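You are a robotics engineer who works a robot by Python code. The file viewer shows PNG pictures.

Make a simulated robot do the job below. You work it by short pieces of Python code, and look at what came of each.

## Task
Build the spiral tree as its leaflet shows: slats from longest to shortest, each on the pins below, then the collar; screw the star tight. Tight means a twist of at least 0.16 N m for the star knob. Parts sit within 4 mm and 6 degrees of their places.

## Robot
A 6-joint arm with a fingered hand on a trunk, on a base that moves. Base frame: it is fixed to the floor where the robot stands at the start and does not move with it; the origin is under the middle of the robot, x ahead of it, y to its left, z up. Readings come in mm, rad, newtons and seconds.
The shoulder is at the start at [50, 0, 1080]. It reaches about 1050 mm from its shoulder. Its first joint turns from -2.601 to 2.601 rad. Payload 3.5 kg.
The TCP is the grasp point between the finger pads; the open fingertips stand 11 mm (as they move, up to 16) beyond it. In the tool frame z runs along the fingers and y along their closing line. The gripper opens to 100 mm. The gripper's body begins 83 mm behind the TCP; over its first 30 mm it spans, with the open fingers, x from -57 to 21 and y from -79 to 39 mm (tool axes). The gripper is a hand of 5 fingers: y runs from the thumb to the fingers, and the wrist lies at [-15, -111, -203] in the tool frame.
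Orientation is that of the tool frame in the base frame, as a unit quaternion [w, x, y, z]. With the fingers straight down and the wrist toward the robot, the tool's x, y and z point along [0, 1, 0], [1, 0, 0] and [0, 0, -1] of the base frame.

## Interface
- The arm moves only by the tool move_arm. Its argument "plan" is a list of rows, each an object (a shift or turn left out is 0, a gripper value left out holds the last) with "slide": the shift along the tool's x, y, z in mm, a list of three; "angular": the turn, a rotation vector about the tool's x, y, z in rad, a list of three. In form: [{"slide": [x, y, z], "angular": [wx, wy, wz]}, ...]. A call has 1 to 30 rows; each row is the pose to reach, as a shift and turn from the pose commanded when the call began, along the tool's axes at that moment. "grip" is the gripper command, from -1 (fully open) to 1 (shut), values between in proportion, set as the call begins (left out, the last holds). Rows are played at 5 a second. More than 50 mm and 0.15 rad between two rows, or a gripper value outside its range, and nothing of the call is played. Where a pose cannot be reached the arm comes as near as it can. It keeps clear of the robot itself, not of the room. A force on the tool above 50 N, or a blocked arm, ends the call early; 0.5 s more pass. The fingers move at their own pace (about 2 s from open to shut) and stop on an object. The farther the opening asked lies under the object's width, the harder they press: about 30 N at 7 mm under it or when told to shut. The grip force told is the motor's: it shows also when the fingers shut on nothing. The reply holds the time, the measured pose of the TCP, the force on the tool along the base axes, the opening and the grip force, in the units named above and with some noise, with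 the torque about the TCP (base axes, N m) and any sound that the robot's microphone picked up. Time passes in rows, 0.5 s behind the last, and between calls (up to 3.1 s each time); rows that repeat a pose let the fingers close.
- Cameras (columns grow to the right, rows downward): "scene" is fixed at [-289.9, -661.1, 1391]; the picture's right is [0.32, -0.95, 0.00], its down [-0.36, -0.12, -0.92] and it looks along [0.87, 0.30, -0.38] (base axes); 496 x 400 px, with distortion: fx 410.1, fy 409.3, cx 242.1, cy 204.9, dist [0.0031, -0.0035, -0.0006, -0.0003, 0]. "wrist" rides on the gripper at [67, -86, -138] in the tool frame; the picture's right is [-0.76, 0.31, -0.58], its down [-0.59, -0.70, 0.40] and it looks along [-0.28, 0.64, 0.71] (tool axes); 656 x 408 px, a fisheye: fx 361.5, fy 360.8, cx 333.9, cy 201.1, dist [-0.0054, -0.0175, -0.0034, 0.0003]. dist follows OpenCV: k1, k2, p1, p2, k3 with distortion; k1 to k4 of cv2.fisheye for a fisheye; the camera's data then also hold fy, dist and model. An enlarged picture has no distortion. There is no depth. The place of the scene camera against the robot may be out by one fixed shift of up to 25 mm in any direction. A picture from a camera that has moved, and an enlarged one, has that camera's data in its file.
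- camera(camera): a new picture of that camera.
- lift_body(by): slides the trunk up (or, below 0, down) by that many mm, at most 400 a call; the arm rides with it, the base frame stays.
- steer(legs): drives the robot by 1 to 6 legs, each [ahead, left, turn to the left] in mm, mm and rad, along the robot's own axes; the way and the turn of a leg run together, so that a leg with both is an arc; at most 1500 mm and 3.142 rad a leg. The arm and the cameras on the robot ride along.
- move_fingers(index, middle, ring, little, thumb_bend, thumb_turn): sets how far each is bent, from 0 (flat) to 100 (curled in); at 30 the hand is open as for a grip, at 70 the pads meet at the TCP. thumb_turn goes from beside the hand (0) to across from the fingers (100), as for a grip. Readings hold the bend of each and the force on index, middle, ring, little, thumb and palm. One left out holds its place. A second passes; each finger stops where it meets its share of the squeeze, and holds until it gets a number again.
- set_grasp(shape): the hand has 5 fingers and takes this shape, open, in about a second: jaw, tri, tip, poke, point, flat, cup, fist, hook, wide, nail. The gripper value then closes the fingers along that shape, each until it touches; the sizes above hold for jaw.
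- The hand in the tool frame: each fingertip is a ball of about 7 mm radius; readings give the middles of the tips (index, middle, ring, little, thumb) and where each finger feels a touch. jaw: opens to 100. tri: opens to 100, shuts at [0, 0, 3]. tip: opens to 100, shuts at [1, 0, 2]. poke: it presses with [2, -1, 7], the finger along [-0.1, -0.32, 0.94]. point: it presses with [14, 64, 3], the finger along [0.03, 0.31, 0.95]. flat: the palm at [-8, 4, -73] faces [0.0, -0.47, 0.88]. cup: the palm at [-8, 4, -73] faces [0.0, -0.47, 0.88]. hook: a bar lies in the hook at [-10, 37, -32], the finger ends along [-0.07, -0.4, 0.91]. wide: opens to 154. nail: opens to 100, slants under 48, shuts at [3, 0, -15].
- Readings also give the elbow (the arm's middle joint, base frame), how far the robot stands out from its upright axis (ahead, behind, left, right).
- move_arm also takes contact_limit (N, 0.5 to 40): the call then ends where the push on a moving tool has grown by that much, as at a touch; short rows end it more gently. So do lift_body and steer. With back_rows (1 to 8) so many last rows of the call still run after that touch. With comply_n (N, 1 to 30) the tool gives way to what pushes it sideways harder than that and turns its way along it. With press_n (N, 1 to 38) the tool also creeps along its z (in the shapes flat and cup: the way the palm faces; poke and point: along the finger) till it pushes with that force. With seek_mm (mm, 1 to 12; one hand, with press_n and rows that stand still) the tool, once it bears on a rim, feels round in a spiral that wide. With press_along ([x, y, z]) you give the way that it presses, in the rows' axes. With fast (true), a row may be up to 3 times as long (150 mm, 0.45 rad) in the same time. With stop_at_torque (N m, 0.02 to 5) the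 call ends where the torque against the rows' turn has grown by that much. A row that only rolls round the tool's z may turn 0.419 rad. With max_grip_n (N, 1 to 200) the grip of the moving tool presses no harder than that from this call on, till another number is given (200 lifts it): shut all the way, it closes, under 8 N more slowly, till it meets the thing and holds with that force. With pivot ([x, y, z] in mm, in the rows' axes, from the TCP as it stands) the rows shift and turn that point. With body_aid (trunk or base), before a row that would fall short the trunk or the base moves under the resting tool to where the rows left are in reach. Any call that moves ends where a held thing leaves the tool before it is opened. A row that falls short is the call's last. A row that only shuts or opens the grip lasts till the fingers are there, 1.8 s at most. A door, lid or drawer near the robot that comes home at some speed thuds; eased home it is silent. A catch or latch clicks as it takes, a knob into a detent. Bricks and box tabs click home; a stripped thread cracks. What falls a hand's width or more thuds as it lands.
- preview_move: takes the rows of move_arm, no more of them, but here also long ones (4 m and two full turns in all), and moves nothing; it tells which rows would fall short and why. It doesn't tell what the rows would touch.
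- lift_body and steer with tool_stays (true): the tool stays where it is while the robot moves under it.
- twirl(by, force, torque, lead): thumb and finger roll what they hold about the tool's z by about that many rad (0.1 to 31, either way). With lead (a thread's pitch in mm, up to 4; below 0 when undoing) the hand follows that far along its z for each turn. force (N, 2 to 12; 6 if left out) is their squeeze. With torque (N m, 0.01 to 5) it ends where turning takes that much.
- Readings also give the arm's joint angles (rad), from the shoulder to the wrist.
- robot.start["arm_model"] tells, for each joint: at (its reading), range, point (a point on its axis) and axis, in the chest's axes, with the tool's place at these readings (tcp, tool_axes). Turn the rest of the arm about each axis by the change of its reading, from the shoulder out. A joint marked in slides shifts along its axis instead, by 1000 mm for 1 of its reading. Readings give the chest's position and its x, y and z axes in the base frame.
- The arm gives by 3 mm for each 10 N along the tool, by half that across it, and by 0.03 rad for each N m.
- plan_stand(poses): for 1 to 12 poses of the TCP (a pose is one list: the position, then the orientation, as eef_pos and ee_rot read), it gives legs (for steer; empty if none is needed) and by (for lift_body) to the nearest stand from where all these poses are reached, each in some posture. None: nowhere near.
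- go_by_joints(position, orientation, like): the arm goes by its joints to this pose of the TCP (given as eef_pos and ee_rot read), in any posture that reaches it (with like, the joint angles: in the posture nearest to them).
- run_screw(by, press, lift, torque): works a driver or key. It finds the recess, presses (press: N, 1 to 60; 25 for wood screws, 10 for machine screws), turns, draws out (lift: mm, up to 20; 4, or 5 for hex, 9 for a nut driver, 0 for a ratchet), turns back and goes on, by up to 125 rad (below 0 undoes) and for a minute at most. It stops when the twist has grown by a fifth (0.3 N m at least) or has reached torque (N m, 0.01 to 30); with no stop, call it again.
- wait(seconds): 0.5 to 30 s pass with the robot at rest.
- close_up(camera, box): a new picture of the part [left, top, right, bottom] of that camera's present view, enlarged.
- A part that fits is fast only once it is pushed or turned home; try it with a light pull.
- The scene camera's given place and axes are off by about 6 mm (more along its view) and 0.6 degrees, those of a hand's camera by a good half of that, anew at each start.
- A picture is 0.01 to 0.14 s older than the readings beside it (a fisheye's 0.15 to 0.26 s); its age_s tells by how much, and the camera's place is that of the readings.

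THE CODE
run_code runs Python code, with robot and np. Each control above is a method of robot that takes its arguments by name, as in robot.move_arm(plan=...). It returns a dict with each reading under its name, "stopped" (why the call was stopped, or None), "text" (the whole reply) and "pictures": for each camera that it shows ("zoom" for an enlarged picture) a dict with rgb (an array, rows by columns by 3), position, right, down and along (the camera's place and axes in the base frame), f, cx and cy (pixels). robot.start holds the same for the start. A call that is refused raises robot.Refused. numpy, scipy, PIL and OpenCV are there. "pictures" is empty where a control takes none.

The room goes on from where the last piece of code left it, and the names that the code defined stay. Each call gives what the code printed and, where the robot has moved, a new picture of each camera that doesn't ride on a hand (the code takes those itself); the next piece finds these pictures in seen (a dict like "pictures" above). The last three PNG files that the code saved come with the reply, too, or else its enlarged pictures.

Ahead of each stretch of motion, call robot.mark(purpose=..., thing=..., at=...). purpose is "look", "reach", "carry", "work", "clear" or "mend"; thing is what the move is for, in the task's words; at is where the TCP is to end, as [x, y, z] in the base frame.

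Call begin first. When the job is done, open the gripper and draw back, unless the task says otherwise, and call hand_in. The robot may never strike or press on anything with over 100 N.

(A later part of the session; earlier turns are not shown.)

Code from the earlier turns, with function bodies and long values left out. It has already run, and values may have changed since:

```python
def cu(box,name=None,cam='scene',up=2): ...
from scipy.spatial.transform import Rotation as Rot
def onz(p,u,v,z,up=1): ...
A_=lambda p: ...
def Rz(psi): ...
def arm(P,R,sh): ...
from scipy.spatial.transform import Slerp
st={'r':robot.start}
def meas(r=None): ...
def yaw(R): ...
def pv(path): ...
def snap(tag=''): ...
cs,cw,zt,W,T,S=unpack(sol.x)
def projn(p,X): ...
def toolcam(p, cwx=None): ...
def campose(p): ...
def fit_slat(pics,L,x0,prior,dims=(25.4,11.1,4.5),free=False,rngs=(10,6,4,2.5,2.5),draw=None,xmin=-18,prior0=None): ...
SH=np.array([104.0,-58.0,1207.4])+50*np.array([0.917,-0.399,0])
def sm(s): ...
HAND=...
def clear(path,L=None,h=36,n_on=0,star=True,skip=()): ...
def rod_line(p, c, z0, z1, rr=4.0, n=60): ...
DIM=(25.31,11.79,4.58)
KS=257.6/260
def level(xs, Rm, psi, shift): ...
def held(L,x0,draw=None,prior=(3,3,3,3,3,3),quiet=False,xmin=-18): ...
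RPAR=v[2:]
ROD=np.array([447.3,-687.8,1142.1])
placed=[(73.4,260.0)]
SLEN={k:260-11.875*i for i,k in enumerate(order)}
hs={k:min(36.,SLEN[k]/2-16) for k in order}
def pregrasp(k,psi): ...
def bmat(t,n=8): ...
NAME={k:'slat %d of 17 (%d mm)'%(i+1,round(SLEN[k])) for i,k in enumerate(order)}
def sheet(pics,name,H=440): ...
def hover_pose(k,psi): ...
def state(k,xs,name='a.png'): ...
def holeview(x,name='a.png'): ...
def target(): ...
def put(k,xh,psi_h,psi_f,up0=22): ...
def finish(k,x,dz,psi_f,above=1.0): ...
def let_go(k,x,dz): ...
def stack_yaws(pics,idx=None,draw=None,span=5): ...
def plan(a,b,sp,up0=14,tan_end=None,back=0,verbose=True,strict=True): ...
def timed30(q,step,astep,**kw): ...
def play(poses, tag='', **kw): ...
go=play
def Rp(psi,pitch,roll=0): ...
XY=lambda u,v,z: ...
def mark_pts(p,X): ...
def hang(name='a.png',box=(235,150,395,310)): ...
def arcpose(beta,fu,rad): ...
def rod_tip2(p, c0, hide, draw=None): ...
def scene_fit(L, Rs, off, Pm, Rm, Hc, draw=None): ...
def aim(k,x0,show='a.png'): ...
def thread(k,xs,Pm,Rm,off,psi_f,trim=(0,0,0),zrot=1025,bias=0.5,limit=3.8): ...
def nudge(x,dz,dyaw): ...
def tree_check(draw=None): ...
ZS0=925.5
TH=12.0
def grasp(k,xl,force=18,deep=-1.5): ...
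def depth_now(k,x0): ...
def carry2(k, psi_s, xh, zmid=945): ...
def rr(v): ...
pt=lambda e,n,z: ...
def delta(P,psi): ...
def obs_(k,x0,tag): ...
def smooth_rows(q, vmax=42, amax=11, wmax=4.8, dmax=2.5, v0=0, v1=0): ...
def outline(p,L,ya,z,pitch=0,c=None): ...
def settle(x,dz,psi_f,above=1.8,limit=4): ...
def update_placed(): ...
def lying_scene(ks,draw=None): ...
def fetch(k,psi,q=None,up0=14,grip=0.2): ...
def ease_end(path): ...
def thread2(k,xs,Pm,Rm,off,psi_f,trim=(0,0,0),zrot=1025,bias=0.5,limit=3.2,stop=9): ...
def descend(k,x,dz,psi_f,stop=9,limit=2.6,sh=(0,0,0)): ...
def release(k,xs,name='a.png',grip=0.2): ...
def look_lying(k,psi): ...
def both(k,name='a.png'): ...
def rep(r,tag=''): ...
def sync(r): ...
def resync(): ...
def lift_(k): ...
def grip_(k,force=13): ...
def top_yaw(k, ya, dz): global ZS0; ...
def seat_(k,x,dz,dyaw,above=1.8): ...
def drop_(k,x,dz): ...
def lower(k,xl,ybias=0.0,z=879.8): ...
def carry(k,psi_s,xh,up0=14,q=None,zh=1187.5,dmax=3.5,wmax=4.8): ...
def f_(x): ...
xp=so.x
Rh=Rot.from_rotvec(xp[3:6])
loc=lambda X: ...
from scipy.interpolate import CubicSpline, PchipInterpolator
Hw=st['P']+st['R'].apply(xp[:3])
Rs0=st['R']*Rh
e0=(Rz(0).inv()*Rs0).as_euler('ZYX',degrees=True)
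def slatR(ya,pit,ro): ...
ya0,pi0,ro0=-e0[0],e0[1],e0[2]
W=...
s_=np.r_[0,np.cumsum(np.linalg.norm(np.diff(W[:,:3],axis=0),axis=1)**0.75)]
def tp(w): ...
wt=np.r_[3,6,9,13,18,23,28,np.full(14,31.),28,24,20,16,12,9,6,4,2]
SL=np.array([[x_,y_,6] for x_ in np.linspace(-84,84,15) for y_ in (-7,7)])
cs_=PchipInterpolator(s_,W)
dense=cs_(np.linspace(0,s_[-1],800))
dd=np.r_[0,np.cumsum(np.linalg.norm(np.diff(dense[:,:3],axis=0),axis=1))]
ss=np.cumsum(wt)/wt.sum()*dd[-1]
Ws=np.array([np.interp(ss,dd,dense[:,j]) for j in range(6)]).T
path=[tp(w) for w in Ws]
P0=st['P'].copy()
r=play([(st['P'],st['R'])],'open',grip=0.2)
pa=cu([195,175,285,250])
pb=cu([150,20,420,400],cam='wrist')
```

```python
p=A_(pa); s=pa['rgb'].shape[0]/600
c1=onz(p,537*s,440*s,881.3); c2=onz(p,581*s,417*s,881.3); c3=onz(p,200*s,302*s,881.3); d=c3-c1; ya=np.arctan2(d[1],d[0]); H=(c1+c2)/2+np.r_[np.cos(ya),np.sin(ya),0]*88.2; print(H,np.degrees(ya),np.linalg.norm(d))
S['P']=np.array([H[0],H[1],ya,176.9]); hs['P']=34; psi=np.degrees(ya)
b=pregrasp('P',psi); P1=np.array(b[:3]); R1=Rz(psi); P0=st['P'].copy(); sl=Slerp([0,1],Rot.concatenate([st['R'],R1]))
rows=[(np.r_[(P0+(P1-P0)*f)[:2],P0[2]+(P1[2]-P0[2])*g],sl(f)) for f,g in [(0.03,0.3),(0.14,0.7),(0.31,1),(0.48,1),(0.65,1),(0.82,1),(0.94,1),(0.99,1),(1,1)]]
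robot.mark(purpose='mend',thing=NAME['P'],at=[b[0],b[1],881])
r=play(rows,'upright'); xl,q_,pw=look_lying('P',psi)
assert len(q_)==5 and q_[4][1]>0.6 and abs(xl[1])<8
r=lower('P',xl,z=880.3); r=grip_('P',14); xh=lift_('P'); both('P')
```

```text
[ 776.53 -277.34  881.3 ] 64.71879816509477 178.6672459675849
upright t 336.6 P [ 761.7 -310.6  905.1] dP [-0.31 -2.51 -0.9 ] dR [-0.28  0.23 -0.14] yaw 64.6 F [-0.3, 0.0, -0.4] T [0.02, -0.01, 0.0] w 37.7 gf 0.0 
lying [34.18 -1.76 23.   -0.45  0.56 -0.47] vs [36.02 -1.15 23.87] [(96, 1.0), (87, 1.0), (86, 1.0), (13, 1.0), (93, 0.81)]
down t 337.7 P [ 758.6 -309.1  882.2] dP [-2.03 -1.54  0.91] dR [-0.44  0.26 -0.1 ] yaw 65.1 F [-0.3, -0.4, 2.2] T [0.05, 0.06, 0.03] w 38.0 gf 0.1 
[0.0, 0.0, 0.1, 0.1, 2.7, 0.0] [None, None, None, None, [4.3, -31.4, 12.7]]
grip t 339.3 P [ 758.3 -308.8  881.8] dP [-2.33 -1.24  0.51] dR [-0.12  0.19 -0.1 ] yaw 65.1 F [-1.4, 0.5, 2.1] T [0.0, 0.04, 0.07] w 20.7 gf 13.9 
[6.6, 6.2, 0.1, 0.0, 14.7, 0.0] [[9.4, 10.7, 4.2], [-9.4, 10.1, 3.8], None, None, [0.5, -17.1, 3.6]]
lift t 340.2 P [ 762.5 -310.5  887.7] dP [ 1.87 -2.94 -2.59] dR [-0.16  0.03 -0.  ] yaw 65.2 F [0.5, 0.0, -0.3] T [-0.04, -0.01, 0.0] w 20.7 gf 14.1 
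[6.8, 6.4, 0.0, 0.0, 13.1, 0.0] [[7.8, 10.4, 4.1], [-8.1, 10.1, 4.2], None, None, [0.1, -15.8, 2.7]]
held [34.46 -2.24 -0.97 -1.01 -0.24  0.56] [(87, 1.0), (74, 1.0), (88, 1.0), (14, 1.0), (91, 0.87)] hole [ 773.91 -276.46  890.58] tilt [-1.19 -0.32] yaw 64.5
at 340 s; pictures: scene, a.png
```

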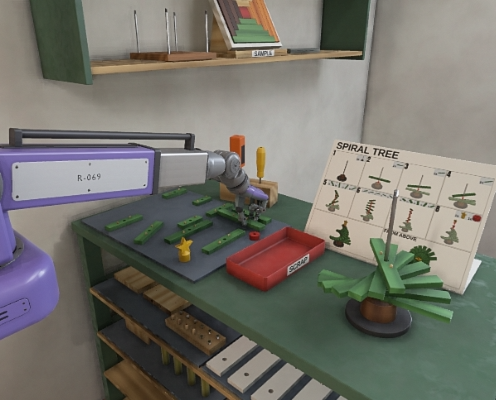

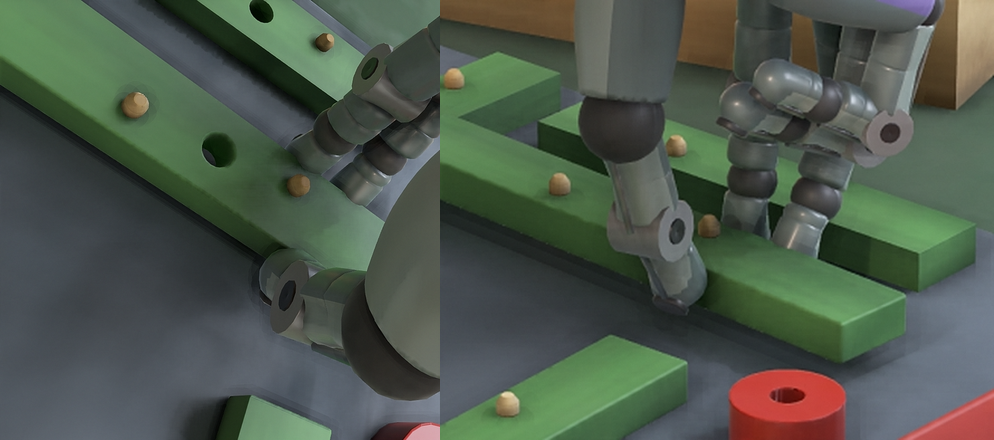

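```python
def approach(k,xs,Pm,Rm,off,psi,zto,trim=(0,0,0),fr=((0.55,0.35),(1,0.75),(1,0.95),(1,1)),**kw):
    # level the slat, centre its hole on the rod and bring its top to zto over the tip
    off=np.array(off,float)+trim; Rs=Rm*Rot.from_rotvec(np.radians(xs[3:6])); mid=off+Rs.apply([0,0,6])
    Pt,Rt=level(xs,Rm,psi,np.array([-mid[0],-mid[1],0])); D=mid[2]+6-zto; P0=st['P'].copy(); R0=st['R']; sl=Slerp([0,1],Rot.concatenate([R0,Rt]))
    return go([(P0+(Pt-P0)*f-[0,0,D*g],sl(f)) for f,g in fr],'approach',**kw)
r=carry('P',33.1,xh,zh=1197)
xs,Pm,Rm,off,ok=aim('P',xh); print(ok); assert ok
xs[3]*=0.4
r=approach('P',xs,Pm,Rm,off,33.1,42)
xs,Pm,Rm,off,ok=aim('P',xs); print(ok)
```

```text
plan cost 823 len 817 {'rod': 20, 'tray': 26, 'mat': 3, 'pitch': 44}  
carry 21 f 0.0 t 345.4 P [ 420.7 -707.4 1198.2] dP [0.89 1.31 1.2 ] dR [-0.3  -0.21 -0.09] yaw 33.5 F [-0.2, 0.3, -0.8] T [0.02, 0.04, -0.04] w 20.4 gf 13.9 
[6.1, 7.3, 0.0, 0.0, 13.6, 0.1] [[7.5, 10.2, 3.6], [-9.7, 9.9, 3.5], None, None, [-0.7, -15.8, 2.9]]
held [34.3  -2.67 -0.54 -0.69 -0.92 -0.16] [(85, 0.99), (52, 1.0), (88, 1.0), (13, 0.92), (94, 0.78)] hole [ 448.87 -687.04 1198.2 ] tilt [-0.87 -0.9 ] yaw 33.6
tip [ 449.28 -687.91] (np.float64(4.8), np.float64(0.45), np.float64(0.45), 0.75, 1.15) wrist off [-0.41  0.87 56.37] scene shift [ 1.07 -0.  ] (190, 305) left [ 0.48 -0.17] => off [-0.47  1.46 56.56]
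True
approach t 346.4 P [ 417.8 -709.9 1182.7] dP [-2.31  0.04  0.82] dR [-0.02  0.04 -0.2 ] yaw 32.9 F [-0.4, 0.1, -0.1] T [-0.04, 0.0, -0.01] w 20.4 gf 14.0 
held [34.32 -2.67 -0.54 -0.64 -0.98 -0.14] [(87, 0.99), (54, 1.0), (87, 1.0), (13, 1.0), (94, 0.79)] hole [ 447.12 -689.25 1182.85] tilt [-0.33 -0.18] yaw 33.1
tip [ 447.27 -687.65] (np.float64(6.0), np.float64(-0.15), np.float64(-0.15), 0.75, 0.66) wrist off [-0.14 -1.59 41.19] scene shift [ 0.14 -0.27] (122, 305) left [ 0.12 -0.06] => off [-0.14 -1.57 40.97]
True
at 346 s; pictures: scene, a.png
```

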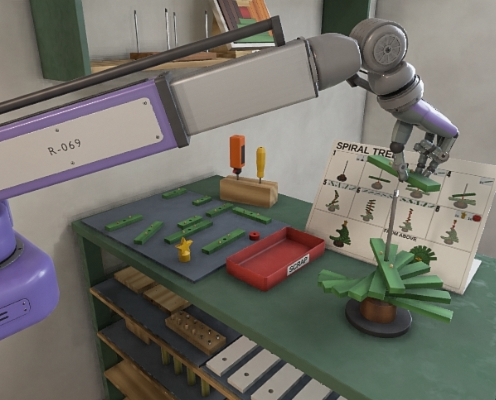

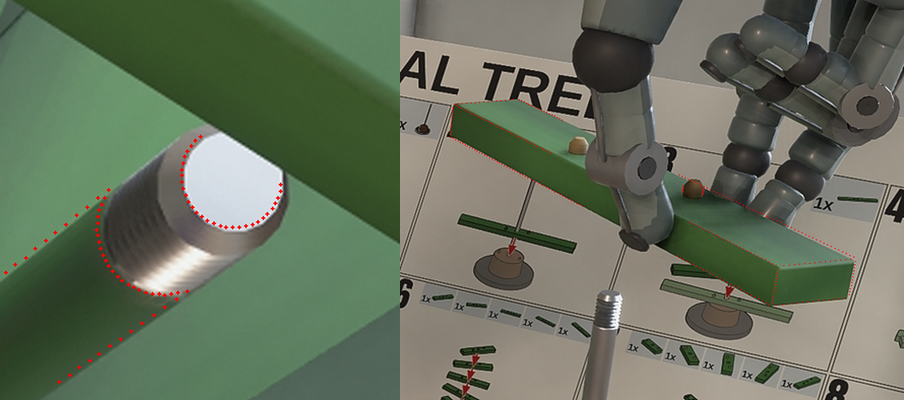

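```python
def aim_low(k,x0,zto,show='a.png'):
    xs,Pm,Rm=held(SLEN[k],x0,xmin=max(-18,14-hs[k])); Rs=Rm*Rot.from_rotvec(np.radians(xs[3:6])); Hc=Pm+Rm.apply(xs[:3]); dr=[]
    c0=Hc-[0,0,zto]; c=projn(A_(snap()),c0-[0,0,42])[0]; p=A_(cu([int(c[0]-42),int(c[1]-42),int(c[0]+43),int(c[1]+43)],cam='wrist'))
    v,lat,wd,n=rod_line(p,c0,c0[2]-62,c0[2]-26,rr=3.85,n=40); s0=v[0]+v[1]*(c0[2]-44-1142)/100; lat3=np.r_[lat,0]
    off=np.array([0,0,zto])-lat3*s0
    vv,e1,e2,nn,I=scene_fit(SLEN[k],Rs,off,Pm,Rm,Hc,dr)
    E=np.array([e1,e2]); Cs=np.linalg.inv(I+1e-3*np.eye(2))*0.6**2+np.eye(2)*0.2**2; Wm=np.outer(lat3,lat3)/0.25**2+np.eye(3)/1.2**2
    d=np.linalg.solve(Wm+E.T@np.linalg.inv(Cs)@E,E.T@np.linalg.inv(Cs)@vv)
    print('low: wrist lateral %.2f'%-s0,lat,'width',wd,n,'scene',vv,nn,'left',vv-E@d,'=> off',off+d); sheet(dr+[p],show,H=400)
    return xs,Pm,Rm,off+d
xs[3]*=0.4
r=approach('P',xs,Pm,Rm,off,33.1,17,fr=((0.6,0.3),(1,0.68),(1,0.92),(1,1)))
xs,Pm,Rm,off=aim_low('P',xs,17)
```

```text
approach t 347.5 P [ 418.5 -708.  1158. ] dP [-1.76  0.36  0.2 ] dR [-0.07  0.22 -0.19] yaw 32.9 F [0.2, 0.6, -0.1] T [-0.02, 0.0, 0.03] w 20.4 gf 14.5 
held [34.32 -2.66 -0.53 -0.64 -1.   -0.13] [(88, 0.99), (53, 1.0), (88, 1.0), (14, 1.0), (93, 0.78)] hole [ 446.26 -685.61 1159.68] tilt [-0.24 -0.15] yaw 33.1
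low: wrist lateral -0.40 [0.98 0.2 ] width 7.679789388830016 40 scene [1.82 0.84] (145, 295) left [0.07 0.04] => off [-0.72  1.7  17.98]
at 348 s; pictures: scene, a.png
```

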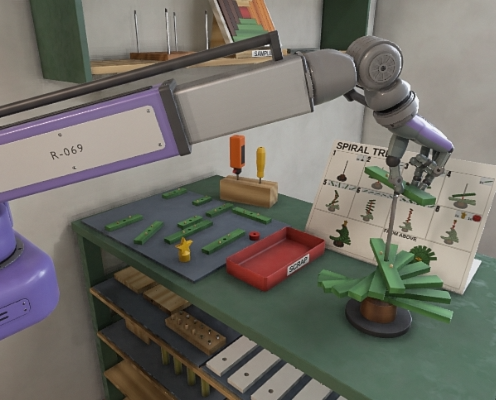

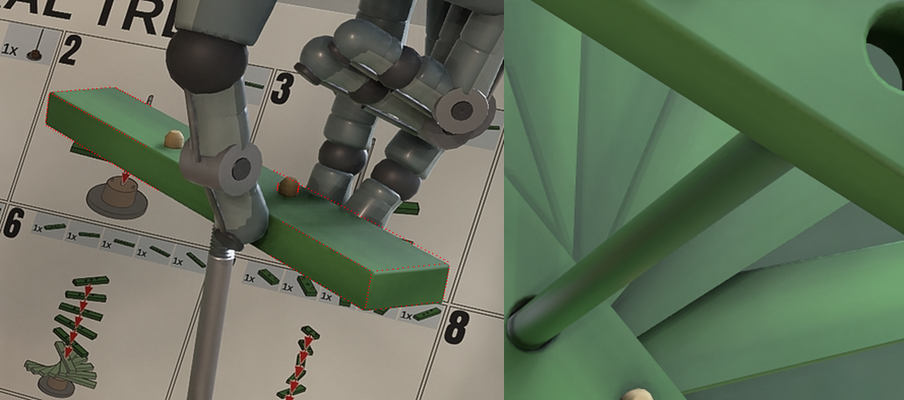

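```python
print(st['r']['joint angles'],st['r']['chest position'])
for i in range(2):
    r=robot.wait(seconds=0.5); rep(r); print(r['joint angles'],r['chest position'])
    xs,Pm,Rm,off=aim_low('P',xs,17.5)
print(robot.start['arm_model'])
```

```text
[0.749, 1.817, 0.0, 0.159, 0.115, -1.187, -0.168] [49.6, -35.5, 1207.4]
 t 348.0 P [ 418.5 -708.  1158.1] dP [-1.76  0.36  0.3 ] dR [-0.21  0.29 -0.3 ] yaw 32.8 F [0.0, -0.1, -0.1] T [-0.04, -0.02, -0.02] w 20.4 gf 14.8 
[0.749, 1.817, 0.0, 0.159, 0.115, -1.187, -0.166] [49.6, -35.5, 1207.4]
held [34.3  -2.65 -0.51 -0.62 -0.95 -0.16] [(87, 0.99), (56, 1.0), (88, 0.99), (14, 1.0), (94, 0.77)] hole [ 446.21 -685.61 1159.74] tilt [-0.2 -0.1] yaw 33.1
low: wrist lateral -0.32 [0.98 0.2 ] width 7.645931952413167 40 scene [1.87 0.27] (145, 295) left [0.07 0.02] => off [-0.66  1.76 17.91]
 t 348.5 P [ 418.5 -708.  1158.1] dP [-1.76  0.36  0.3 ] dR [-0.11  0.32 -0.08] yaw 33.0 F [-0.8, -0.2, -0.3] T [0.01, 0.04, 0.0] w 20.4 gf 14.0 
[0.749, 1.817, 0.0, 0.159, 0.115, -1.187, -0.166] [49.6, -35.5, 1207.4]
held [34.31 -2.66 -0.51 -0.64 -0.97 -0.15] [(87, 1.0), (53, 1.0), (88, 0.99), (14, 1.0), (94, 0.81)] hole [ 446.22 -685.6  1159.74] tilt [-0.22 -0.12] yaw 33.1
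low: wrist lateral -0.36 [0.98 0.2 ] width 7.646590658307047 40 scene [1.91 0.31] (146, 295) left [0.07 0.02] => off [-0.7   1.79 17.95]
{'at': [-0.43145, 2.06822, 0.0, 0.03299, -0.25569, -1.47114, 0.37839], 'range': [[-2.56563, 2.56563], [0.66323, 2.40855], [0.0, 0.0], [0.0, 0.33161], [-2.86234, 2.86234], [-2.00713, 2.00713], [-3.00197, 3.00197]], 'point': [[49.6, -1.1, -129.7], [49.5, -1.2, 0.3], [336.8, 130.9, 172.4], [379.1, 150.3, 197.7], [379.1, 150.3, 197.7], [458.9, 187.0, 245.4], [498.0, 187.1, 193.6]], 'axis': [[0.0004, 0.0011, -1.0], [0.4182, -0.9084, -0.0008], [0.0, 0.0, 0.0], [0.7981, 0.367, 0.4779], [0.7981, 0.367, 0.4779], [0.2948, -0.9295, 0.2214], [0.6023, 0.0009, -0.7983]], 'slides': [False, False, False, True, False, False, False], 'tcp': [570.2, 202.2, 42.6], 'tool_axes': [[0.0001, 1.0, 0.0012], [1.0, -0.0001, 0.0006], [0.0006, 0.0012, -1.0]]}
at 349 s; pictures: scene, a.png
```

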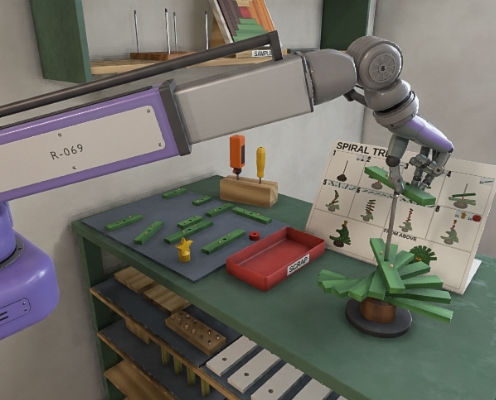

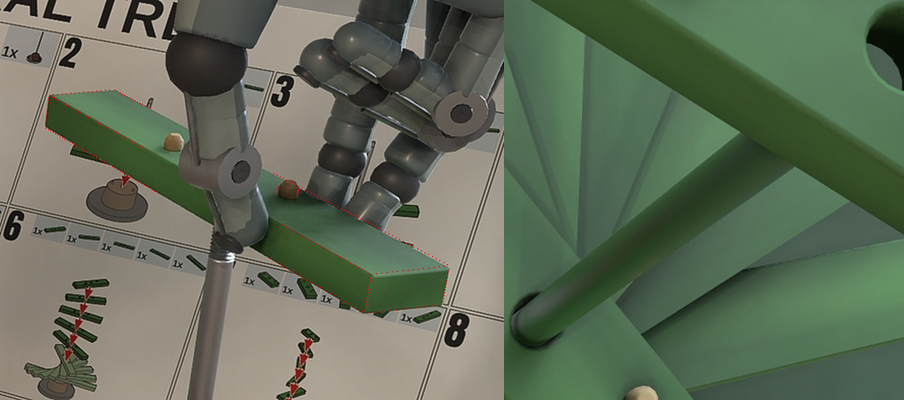

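```python
def insert(k,xs,off,zto=7.5,gain=0.8,limit=2.0):
    P0=st['P'].copy(); sh=-np.r_[off[:2],0]*gain; D=off[2]-zto
    r=go([(P0+sh*f-[0,0,D*g],st['R']) for f,g in [(0.9,0.2),(1,0.45),(1,0.65),(1,0.85),(1,1)]],'insert',contact_limit=limit)
    x,Pm,Rm,o=aim_low(k,xs,zto+0.5); print('in-hand change',(x-xs).round(1),r['finger forces']); return x,Pm,Rm,o
xs2,Pm,Rm,off=insert('P',xs,off)
```

```text
insert t 349.9 P [ 418.8 -709.1 1147.8] dP [-2.02  0.7   0.45] dR [-0.11  0.32 -0.08] yaw 33.0 F [0.6, 0.0, -0.1] T [0.0, 0.0, -0.02] w 20.4 gf 14.0 
held [34.29 -2.66 -0.51 -0.6  -0.96 -0.16] [(87, 0.99), (50, 1.0), (88, 0.99), (14, 1.0), (91, 0.8)] hole [ 448.16 -686.9  1150.45] tilt [-0.24 -0.18] yaw 33.1
low: wrist lateral 0.52 [0.98 0.2 ] width 7.839446840947211 34 scene [-0.53 -1.03] (145, 290) left [-0.02 -0.04] => off [ 0.59 -0.41  6.92]
in-hand change [-0.  0.  0.  0.  0. -0.] [6.2, 7.4, 0.0, 0.0, 13.5, 0.0]
at 350 s; pictures: scene, a.png
```

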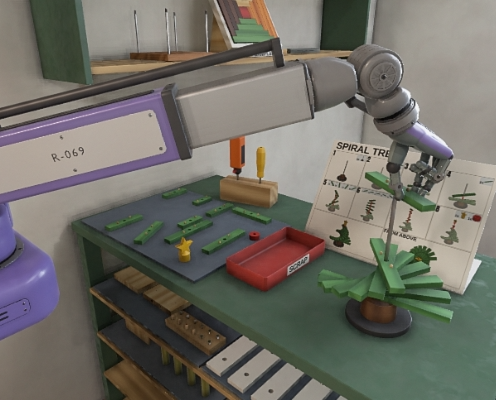

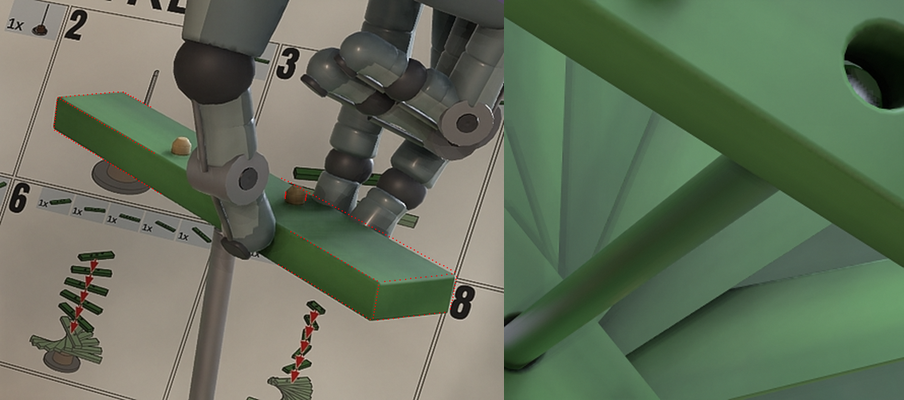

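```python
def slide(k,x,off,psi_f,psi_now,stop=9,limit=4.5,sh=(0,0)):
    seat=ZS0+TH*len(placed); D=ROD[2]+off[2]-seat-stop; P0=st['P'].copy()+[sh[0],sh[1],0]; R0=st['R']; piv=R0.apply(x[:3]); dy=psi_f-psi_now
    def at(z,f): Dr=Rot.from_euler('z',dy*f,degrees=True); return (P0+piv-Dr.apply(piv)-[0,0,z],Dr*R0)
    if abs(dy)<3:
        zs=np.linspace(0,D-2,int(np.ceil((D-2)/35))+1)[1:]; rows=[at(z,z/zs[-1]) for z in zs]
    else:
        n=int(np.ceil(abs(dy)/3.5)); z1=max(6,D-2-n*5); rows=[at(z,0) for z in np.linspace(0,z1,int(np.ceil(z1/35))+1)[1:]]+[at(z1+(D-2-z1)*f,f) for f in np.arange(1,n+1)/n]
    return go(rows+[at(D,1)],'slide',contact_limit=limit)
r=slide('P',xs2,off,33.1,33.1,sh=(-0.3,0.2))
x,dz,tl,ya=state('P',xs2); print(r['finger forces'])
if dz<14: ys=top_yaw('P',ya,dz)
```

```text
slide t 351.4 P [ 419.4 -708.2 1135.6] dP [ -1.12   1.4  118.77] dR [-0.11  0.32 -0.08] yaw 33.0 F [-0.1, 0.1, -0.4] T [0.01, 0.01, -0.01] w 20.8 gf 13.9 STOP stopped in row 1: the force on the tool changed by as much as was asked; the commanded pose now lies on the row's line, as far along as the tool got
held [36.06 -2.42 -7.82  0.65  4.45 -1.49] [(16, 0.62), (43, 0.91), (35, 0.54), (12, 0.92), (39, 0.74)] hole [ 448.64 -686.49 1143.33] tilt [0.82 5.29] yaw 34.4
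over seat 134.1
[6.6, 7.4, 0.1, 0.1, 13.8, 0.1]
at 351 s; pictures: scene, a.png
```

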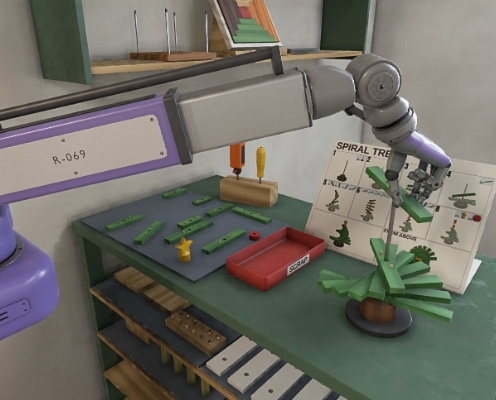

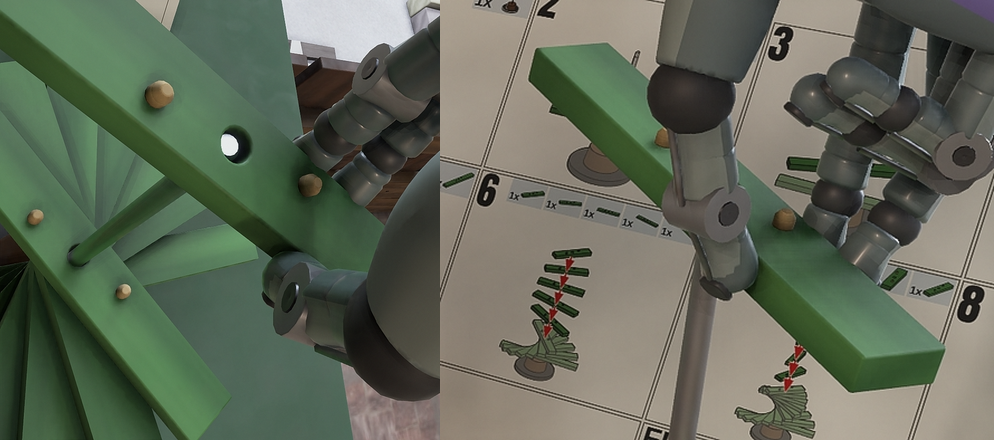

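```python
x,Pm,Rm=held(SLEN['P'],[34,-2.6,-8,0,11,0],prior=(3,3,3,3,5,3),draw='b.png')
x,Pm,Rm,o=aim_low('P',x,2.5); print(st['r']['touch'])
```

```text
held [32.94 -2.64 -8.58 -0.9   9.89 -0.35] [(82, 0.98), (68, 1.0), (90, 1.0), (13, 1.0), (93, 0.8)] hole [ 445.9  -688.02 1144.04] tilt [-0.69 10.71] yaw 33.3
held [32.95 -2.64 -8.59 -0.92  9.87 -0.34] [(83, 0.98), (65, 1.0), (90, 1.0), (13, 1.0), (95, 0.79)] hole [ 445.9  -688.01 1144.05] tilt [-0.71 10.69] yaw 33.3
low: wrist lateral -1.21 [0.98 0.18] width 7.841945233214291 29 scene [-0.27 -0.35] (109, 275) left [-0.01 -0.01] => off [-1.15 -0.48  2.13]
[[8.3, 9.4, 4.1], [-8.9, 10.0, 3.0], None, None, [-0.5, -16.1, 3.4]]
at 351 s; pictures: b.png, a.png
```

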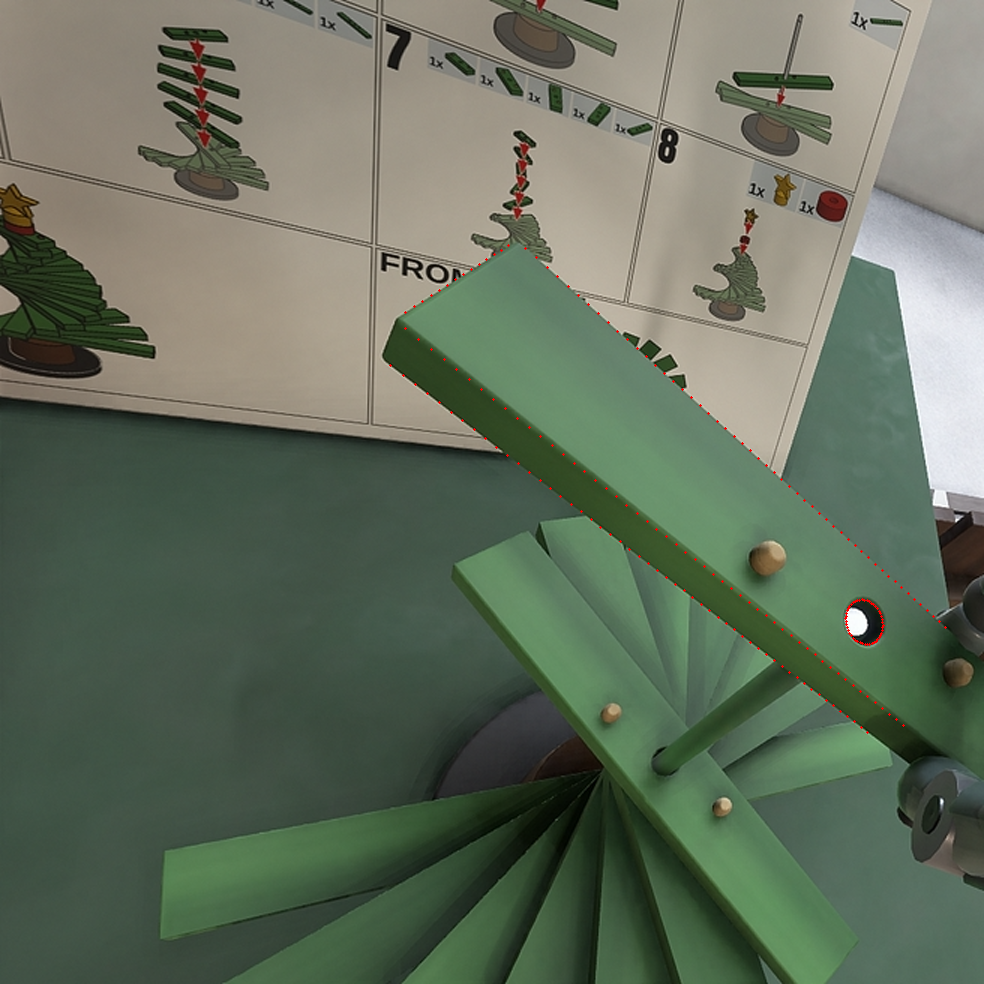

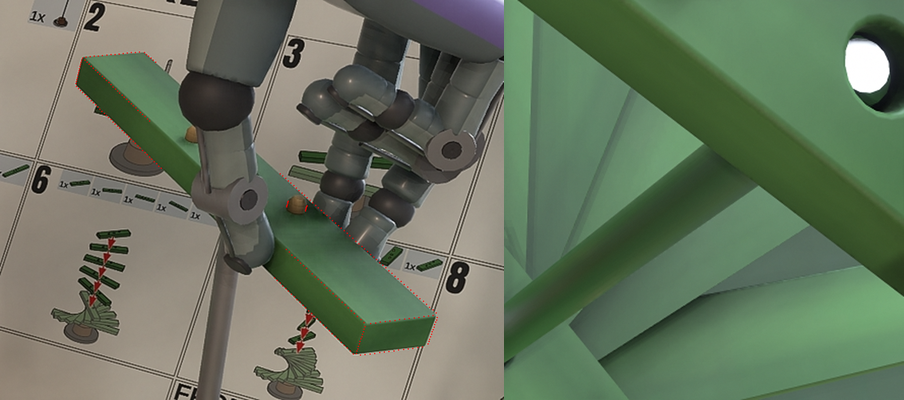

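```python
robot.mark(purpose='mend',thing=NAME['P'],at=(st['P']-[0,0,20]).tolist())
x[3]*=0.4; Pt,Rt=level(x,Rm,33.1,np.zeros(3)); piv=st['R'].apply(x[:3]+[0,0,6]); P0=st['P'].copy(); R0=st['R']; sl=Slerp([0,1],Rot.concatenate([R0,Rt]))
r=go([(P0+piv-(sl(f)*R0.inv()).apply(piv),sl(f)) for f in (0.2,0.5,0.8,1)],'level')
P0=st['P'].copy(); r=go([(P0-[0,0,z],st['R']) for z in (2,5,8,11,15,19,23,26)],'down',comply_n=1.5,contact_limit=5); print(r['text'][-300:])
x,dz,tl,ya=state('P',x); print(r['finger forces'])
```

```text
level t 352.6 P [ 419.9 -707.  1140.8] dP [ 0.55  1.13 -0.96] dR [ 0.28 -0.36 -0.04] yaw 32.8 F [-1.0, 0.2, -0.9] T [-0.03, 0.02, 0.02] w 20.8 gf 13.8 
down t 354.1 P [ 418.9 -707.6 1132.8] dP [-0.45  0.53 17.04] dR [ 0.39 -0.32 -0.05] yaw 32.8 F [-0.6, -1.9, 1.9] T [0.03, 0.01, -0.02] w 20.8 gf 14.0 STOP stopped in row 5: the force on the tool changed by as much as was asked; the commanded pose now lies on the row's line, as far along as the tool got
.0, 348.0, 315.0, 522.0]
chest position: [49.5, -35.5, 1207.3]
chest axes: [[0.917, -0.3989, -0.0005], [0.3989, 0.917, 0.0004], [0.0003, -0.0006, 1.0]]
stopped in row 5: the force on the tool changed by as much as was asked; the commanded pose now lies on the row's line, as far along as the tool got
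held [ 32.21  -0.12 -12.08  -2.82  22.06  -5.43] [(16, 0.62), (39, 1.0), (31, 0.74), (9, 0.56), (48, 0.71)] hole [ 448.75 -689.08 1140.91] tilt [-2.24 12.58] yaw 38.6
over seat 130.7
[7.4, 6.8, 0.0, 0.0, 13.5, 0.0]
at 354 s; pictures: scene, a.png
```

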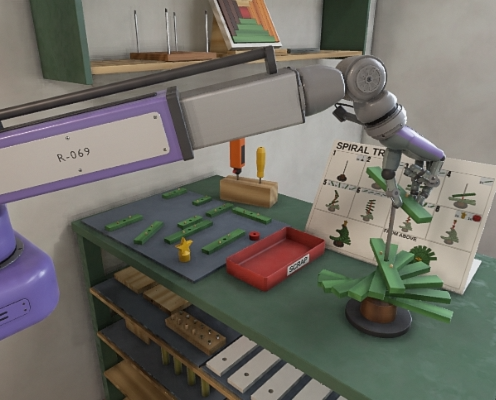

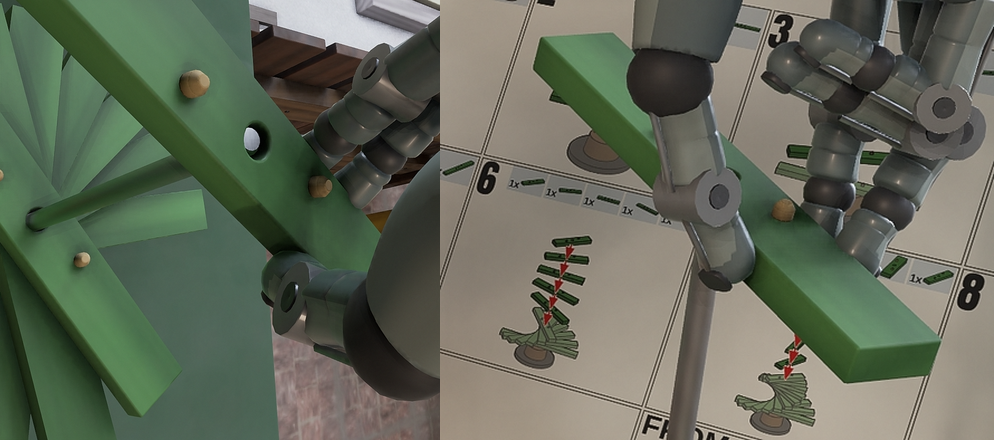

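```python
x,Pm,Rm=held(SLEN['P'],[31,-2.6,-14,0,21,0],prior=(3,3,3,3,5,3),draw='b.png')
x,Pm,Rm,o=aim_low('P',x,1.5); print(st['r']['touch'],st['r']['joint angles'],RPAR)
```

```text
held [ 30.37  -2.06 -14.65  -1.14  20.11   0.53] [(79, 0.97), (76, 1.0), (91, 0.99), (13, 1.0), (93, 0.83)] hole [ 446.55 -688.23 1143.77] tilt [-0.38 10.68] yaw 32.3
held [ 30.36  -2.07 -14.66  -1.12  20.11   0.52] [(80, 0.97), (78, 1.0), (91, 0.98), (13, 1.0), (92, 0.83)] hole [ 446.54 -688.22 1143.78] tilt [-0.35 10.68] yaw 32.3
low: wrist lateral -0.96 [ 1.   -0.04] width 7.811841941530025 37 scene [-0.43 -0.13] (105, 260) left [-0.02 -0.01] => off [-0.98 -0.37  1.37]
[[7.7, 9.8, 2.9], [-9.5, 10.1, 2.4], None, None, [-0.7, -16.1, 3.0]] [0.688, 1.778, 0.0, 0.152, -0.08, -1.133, -0.147] [ 2.94  3.89  1.49 11.59]
at 354 s; pictures: b.png, a.png
```

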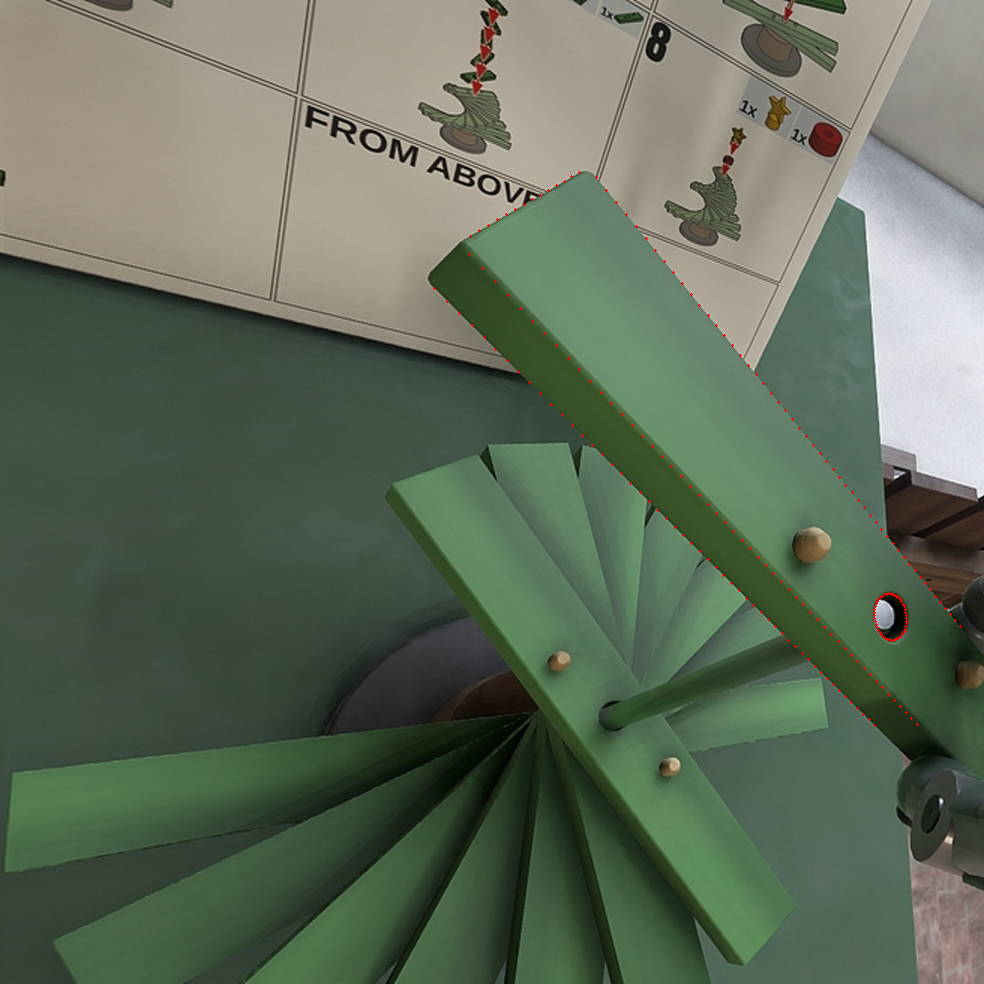

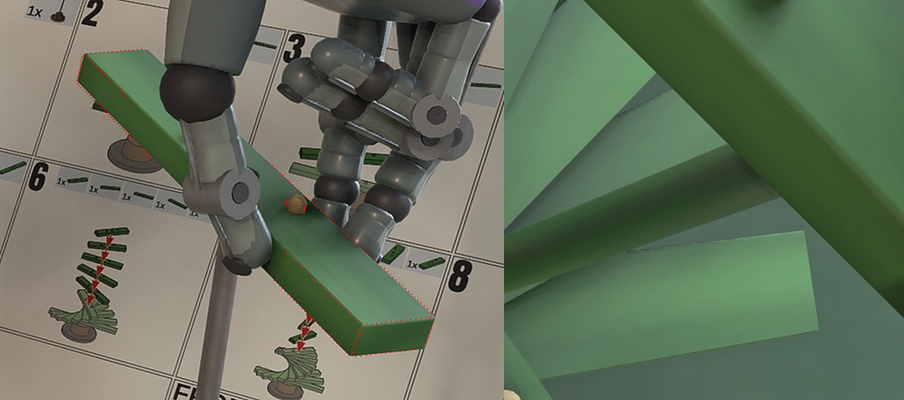

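```python
P0=st['P'].copy(); R0=st['R']; piv=R0.apply(x[:3]); ex=Rz(33).apply([1,0,0]); ey=Rz(33).apply([0,1,0]); rows=[]
for f,z in [(0.35,0),(0.7,0.3),(1,0.9),(1,1.6),(1,2.2)]:
    D=Rot.from_rotvec(ey*np.radians(-7.5*f)); rows.append((P0+piv-D.apply(piv)+(ey*0.6-ex*0.1)*f-[0,0,z],D*R0))
r=go(rows,'untilt'); print(r['joint angles'])
x1=x; x,Pm,Rm,o=aim_low('P',x,0.0); print((x-x1).round(1),r['finger forces'])
```

```text
untilt t 355.1 P [ 418.3 -709.1 1135.2] dP [-0.04 -0.42  0.29] dR [-0.13 -0.07  0.08] yaw 32.9 F [-1.3, 0.3, 0.4] T [0.0, 0.01, 0.0] w 20.8 gf 14.6 
[0.648, 1.777, 0.0, 0.15, -0.223, -1.119, -0.129]
held [ 31.35  -2.24 -13.1   -1.35  17.43   0.44] [(79, 0.99), (73, 1.0), (92, 0.98), (14, 1.0), (82, 0.79)] hole [ 447.88 -690.09 1140.12] tilt [-0.88  0.32] yaw 32.4
low: wrist lateral 0.49 [ 0.99 -0.15] width 7.759346733141555 33 scene [-0.57 -2.12] (112, 267) left [-0.02 -0.07] => off [ 0.37 -0.61 -2.13]
[ 1.  -0.2  1.6 -0.2 -2.7 -0.1] [6.5, 6.8, 0.0, 0.0, 13.8, 0.1]
at 355 s; pictures: scene, a.png
```

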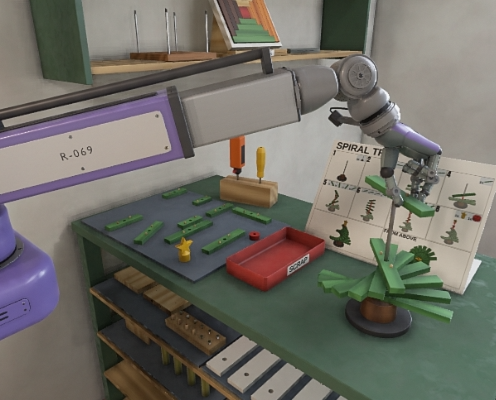

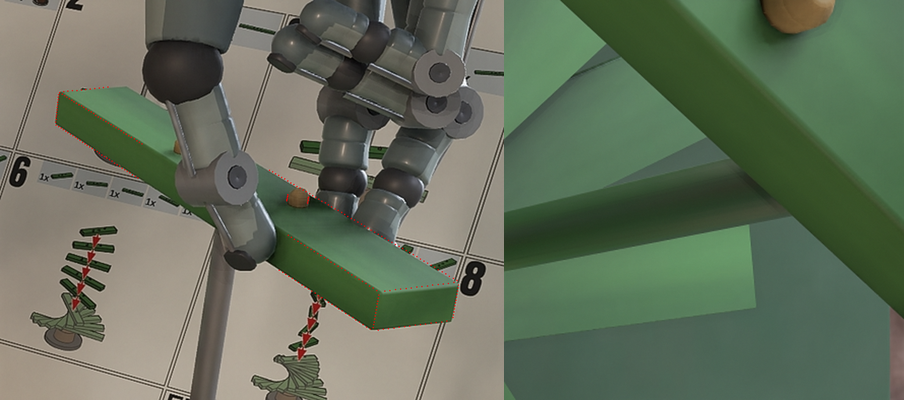

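```python
P0=st['P'].copy(); r=go([(P0-ex*0.4-[0,0,z],st['R']) for z in (2,5,9,14,19,22)],'down',contact_limit=3.5)
x1=x; x,Pm,Rm=held(SLEN['P'],x); assert not r['stopped'] and abs(x[4]-x1[4])<3
P0=st['P'].copy(); R0=st['R']; piv=R0.apply([-4,0,3]); rows=[]
for a in (2,5.5,9,12.5,16,19.5,22,23,21,18.5,17.2):
    D=Rot.from_rotvec(ey*np.radians(a)); rows.append((P0+piv-D.apply(piv),D*R0))
r=go(rows,'square'); print(r['finger forces'],r['touch'])
x,dz,tl,ya=state('P',[34.5,-2.3,-2,0,2,0])
```

```text
down t 356.9 P [ 420.7 -708.7 1112.3] dP [ 2.7   0.2  -0.61] dR [-0.13 -0.07  0.08] yaw 32.9 F [-0.9, 0.9, -0.2] T [0.0, -0.03, 0.0] w 20.8 gf 13.8 
held [ 31.25  -2.58 -13.41  -1.44  17.82   0.09] [(76, 0.92), (78, 1.0), (92, 1.0), (14, 1.0), (76, 0.82)] hole [ 447.9  -687.77 1117.18] tilt [-0.9   0.83] yaw 32.9
square t 359.4 P [ 417.5 -710.  1114.2] dP [ 0.1  -0.71 -0.02] dR [ 0.27 -0.16  0.16] yaw 33.0 F [1.7, 1.3, 0.0] T [0.03, -0.01, -0.02] w 20.3 gf 14.2 
[7.1, 6.8, 0.1, 0.0, 13.8, 0.0] [[7.4, 10.4, 2.8], [-7.3, 9.9, 2.5], None, None, [-0.1, -16.1, 3.8]]
held [35.53 -2.56 -6.05  3.61  3.87 -0.2 ] [(78, 0.95), (90, 1.0), (87, 0.98), (71, 0.72)] hole [ 447.07 -687.47 1121.28] tilt [4.43 4.2 ] yaw 32.9
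over seat 111.4
at 359 s; pictures: scene, a.png
```

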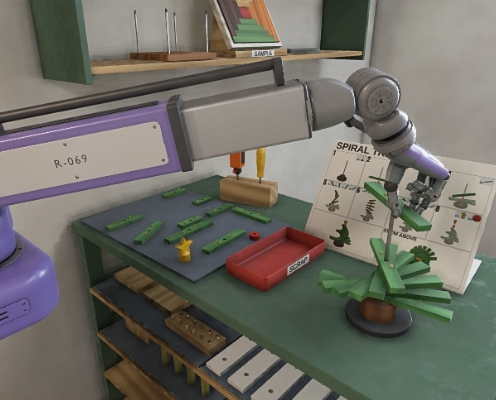

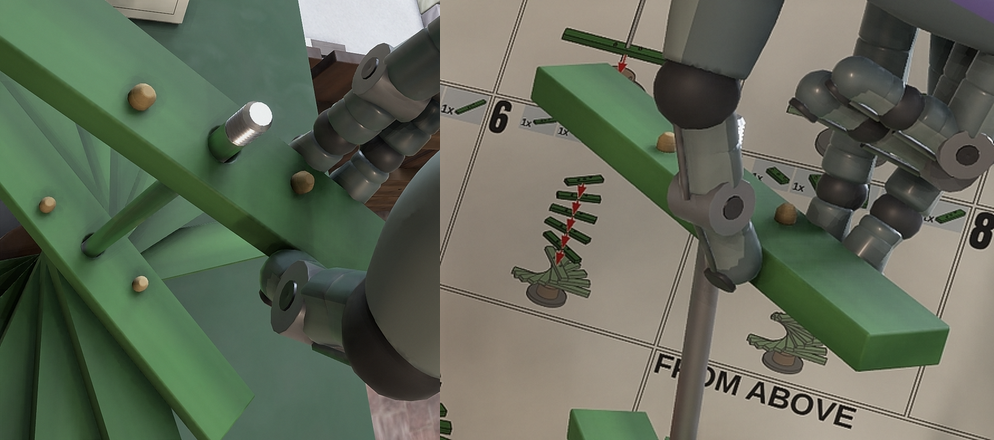

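```python
x,Pm,Rm=held(SLEN['P'],[33.6,-2.5,-6.5,-1,6,0],prior=(3,2,2,1,3,2),draw='b.png')
x,Pm,Rm,o=aim_low('P',x,-21)
```

```text
held [35.52 -2.55 -6.02  3.55  3.87 -0.19] [(77, 0.95), (90, 1.0), (87, 1.0), (69, 0.68)] hole [ 447.06 -687.49 1121.25] tilt [4.37 4.19] yaw 32.9
held [35.53 -2.55 -6.04  3.61  3.89 -0.21] [(78, 0.94), (90, 1.0), (87, 0.99), (73, 0.71)] hole [ 447.07 -687.48 1121.28] tilt [4.44 4.22] yaw 32.9
low: wrist lateral 1.19 [0.98 0.19] width 7.4700504367482425 24 scene [-0.9  -0.27] (105, 282) left [-0.03 -0.02] => off [  1.32  -0.65 -21.35]
at 359 s; pictures: b.png, a.png
```

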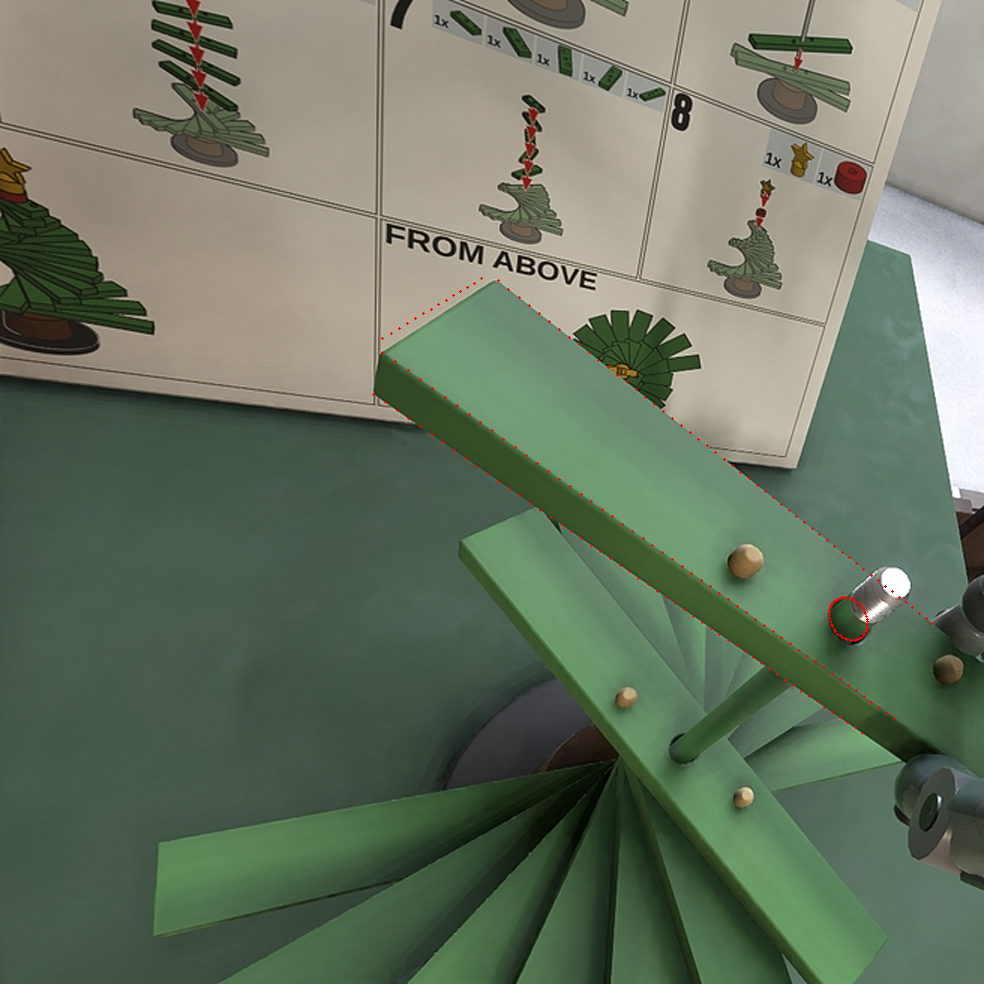

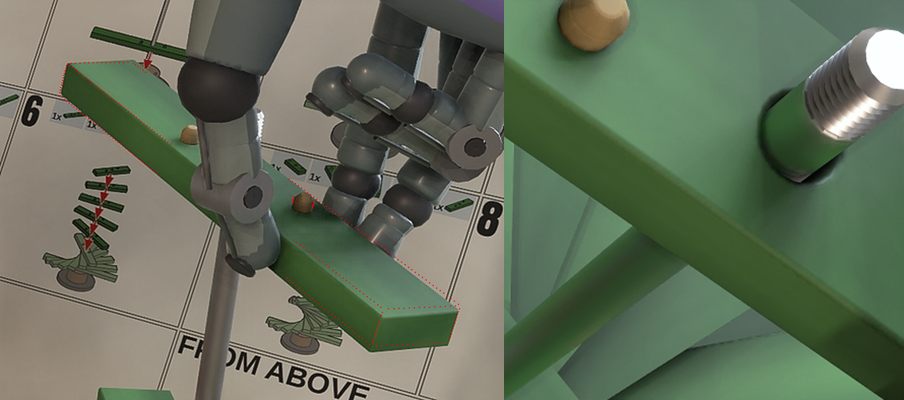

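```python
def held(L,x0,draw=None,prior=(3,3,3,3,3,3),quiet=False,xmin=-18):
    pz=cu([170,150,400,380],cam='wrist'); pw=cu([30,40,340,330],cam='wrist'); best=None; tc=[toolcam(pw),toolcam(pz)]
    for dp,dx in [(0,0),(-2,0),(2,0),(0,-1.3),(0,1.3),(2,-1.3),(-2,1.3),(-4.5,0),(4.5,0),(8,-1),(12,-1.5)]:
        xi=np.array(x0[:6],float); xi[4]+=dp; xi[2]-=xi[0]*np.radians(dp); xi[0]+=dx
        x,q=fit_slat(tc,L*KS,xi,prior,dims=DIM,rngs=(12,7,4,2.5,2.5),xmin=xmin)
        sc=sum(n*f*(4 if l==3 else 1) for l,(n,f) in q.items()); mn=min(f for l,(n,f) in q.items() if l!=4)
        if best is None or sc>best[0]: best=(sc,x,q)
        if mn>=0.85 and len(q)==5 and q[3][0]>=11 and q[4][1]>0.6 and min(q[0][0],q[2][0])>0.6*q[1][0]: best=(sc,x,q); break
    sc,x,q=best
    if draw: fit_slat(tc,L*KS,x[:6],prior,dims=DIM,rngs=(2.5,),draw=draw,xmin=xmin)
    Pm,Rm=campose(pz); Rs=Rm*Rot.from_rotvec(np.radians(x[3:6]))
    if not quiet: print('held',x[:6],[v for v in q.values()],'hole',Pm+Rm.apply(x[:3]),'tilt',np.degrees((Rz(yaw(Rs)).inv()*Rs).as_rotvec())[:2],'yaw %.1f'%yaw(Rs))
    return x[:6],Pm,Rm
x,Pm,Rm=held(SLEN['P'],[33.6,-2.5,-6.5,-1,6,0],draw='b.png')
```

```text
held [34.89 -2.34 -4.91  0.21  3.54  0.14] [(79, 0.99), (62, 1.0), (88, 0.98), (14, 1.0), (78, 0.6)] hole [ 446.64 -687.99 1120.14] tilt [1.04 3.86] yaw 32.7
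at 359 s; pictures: b.png
```

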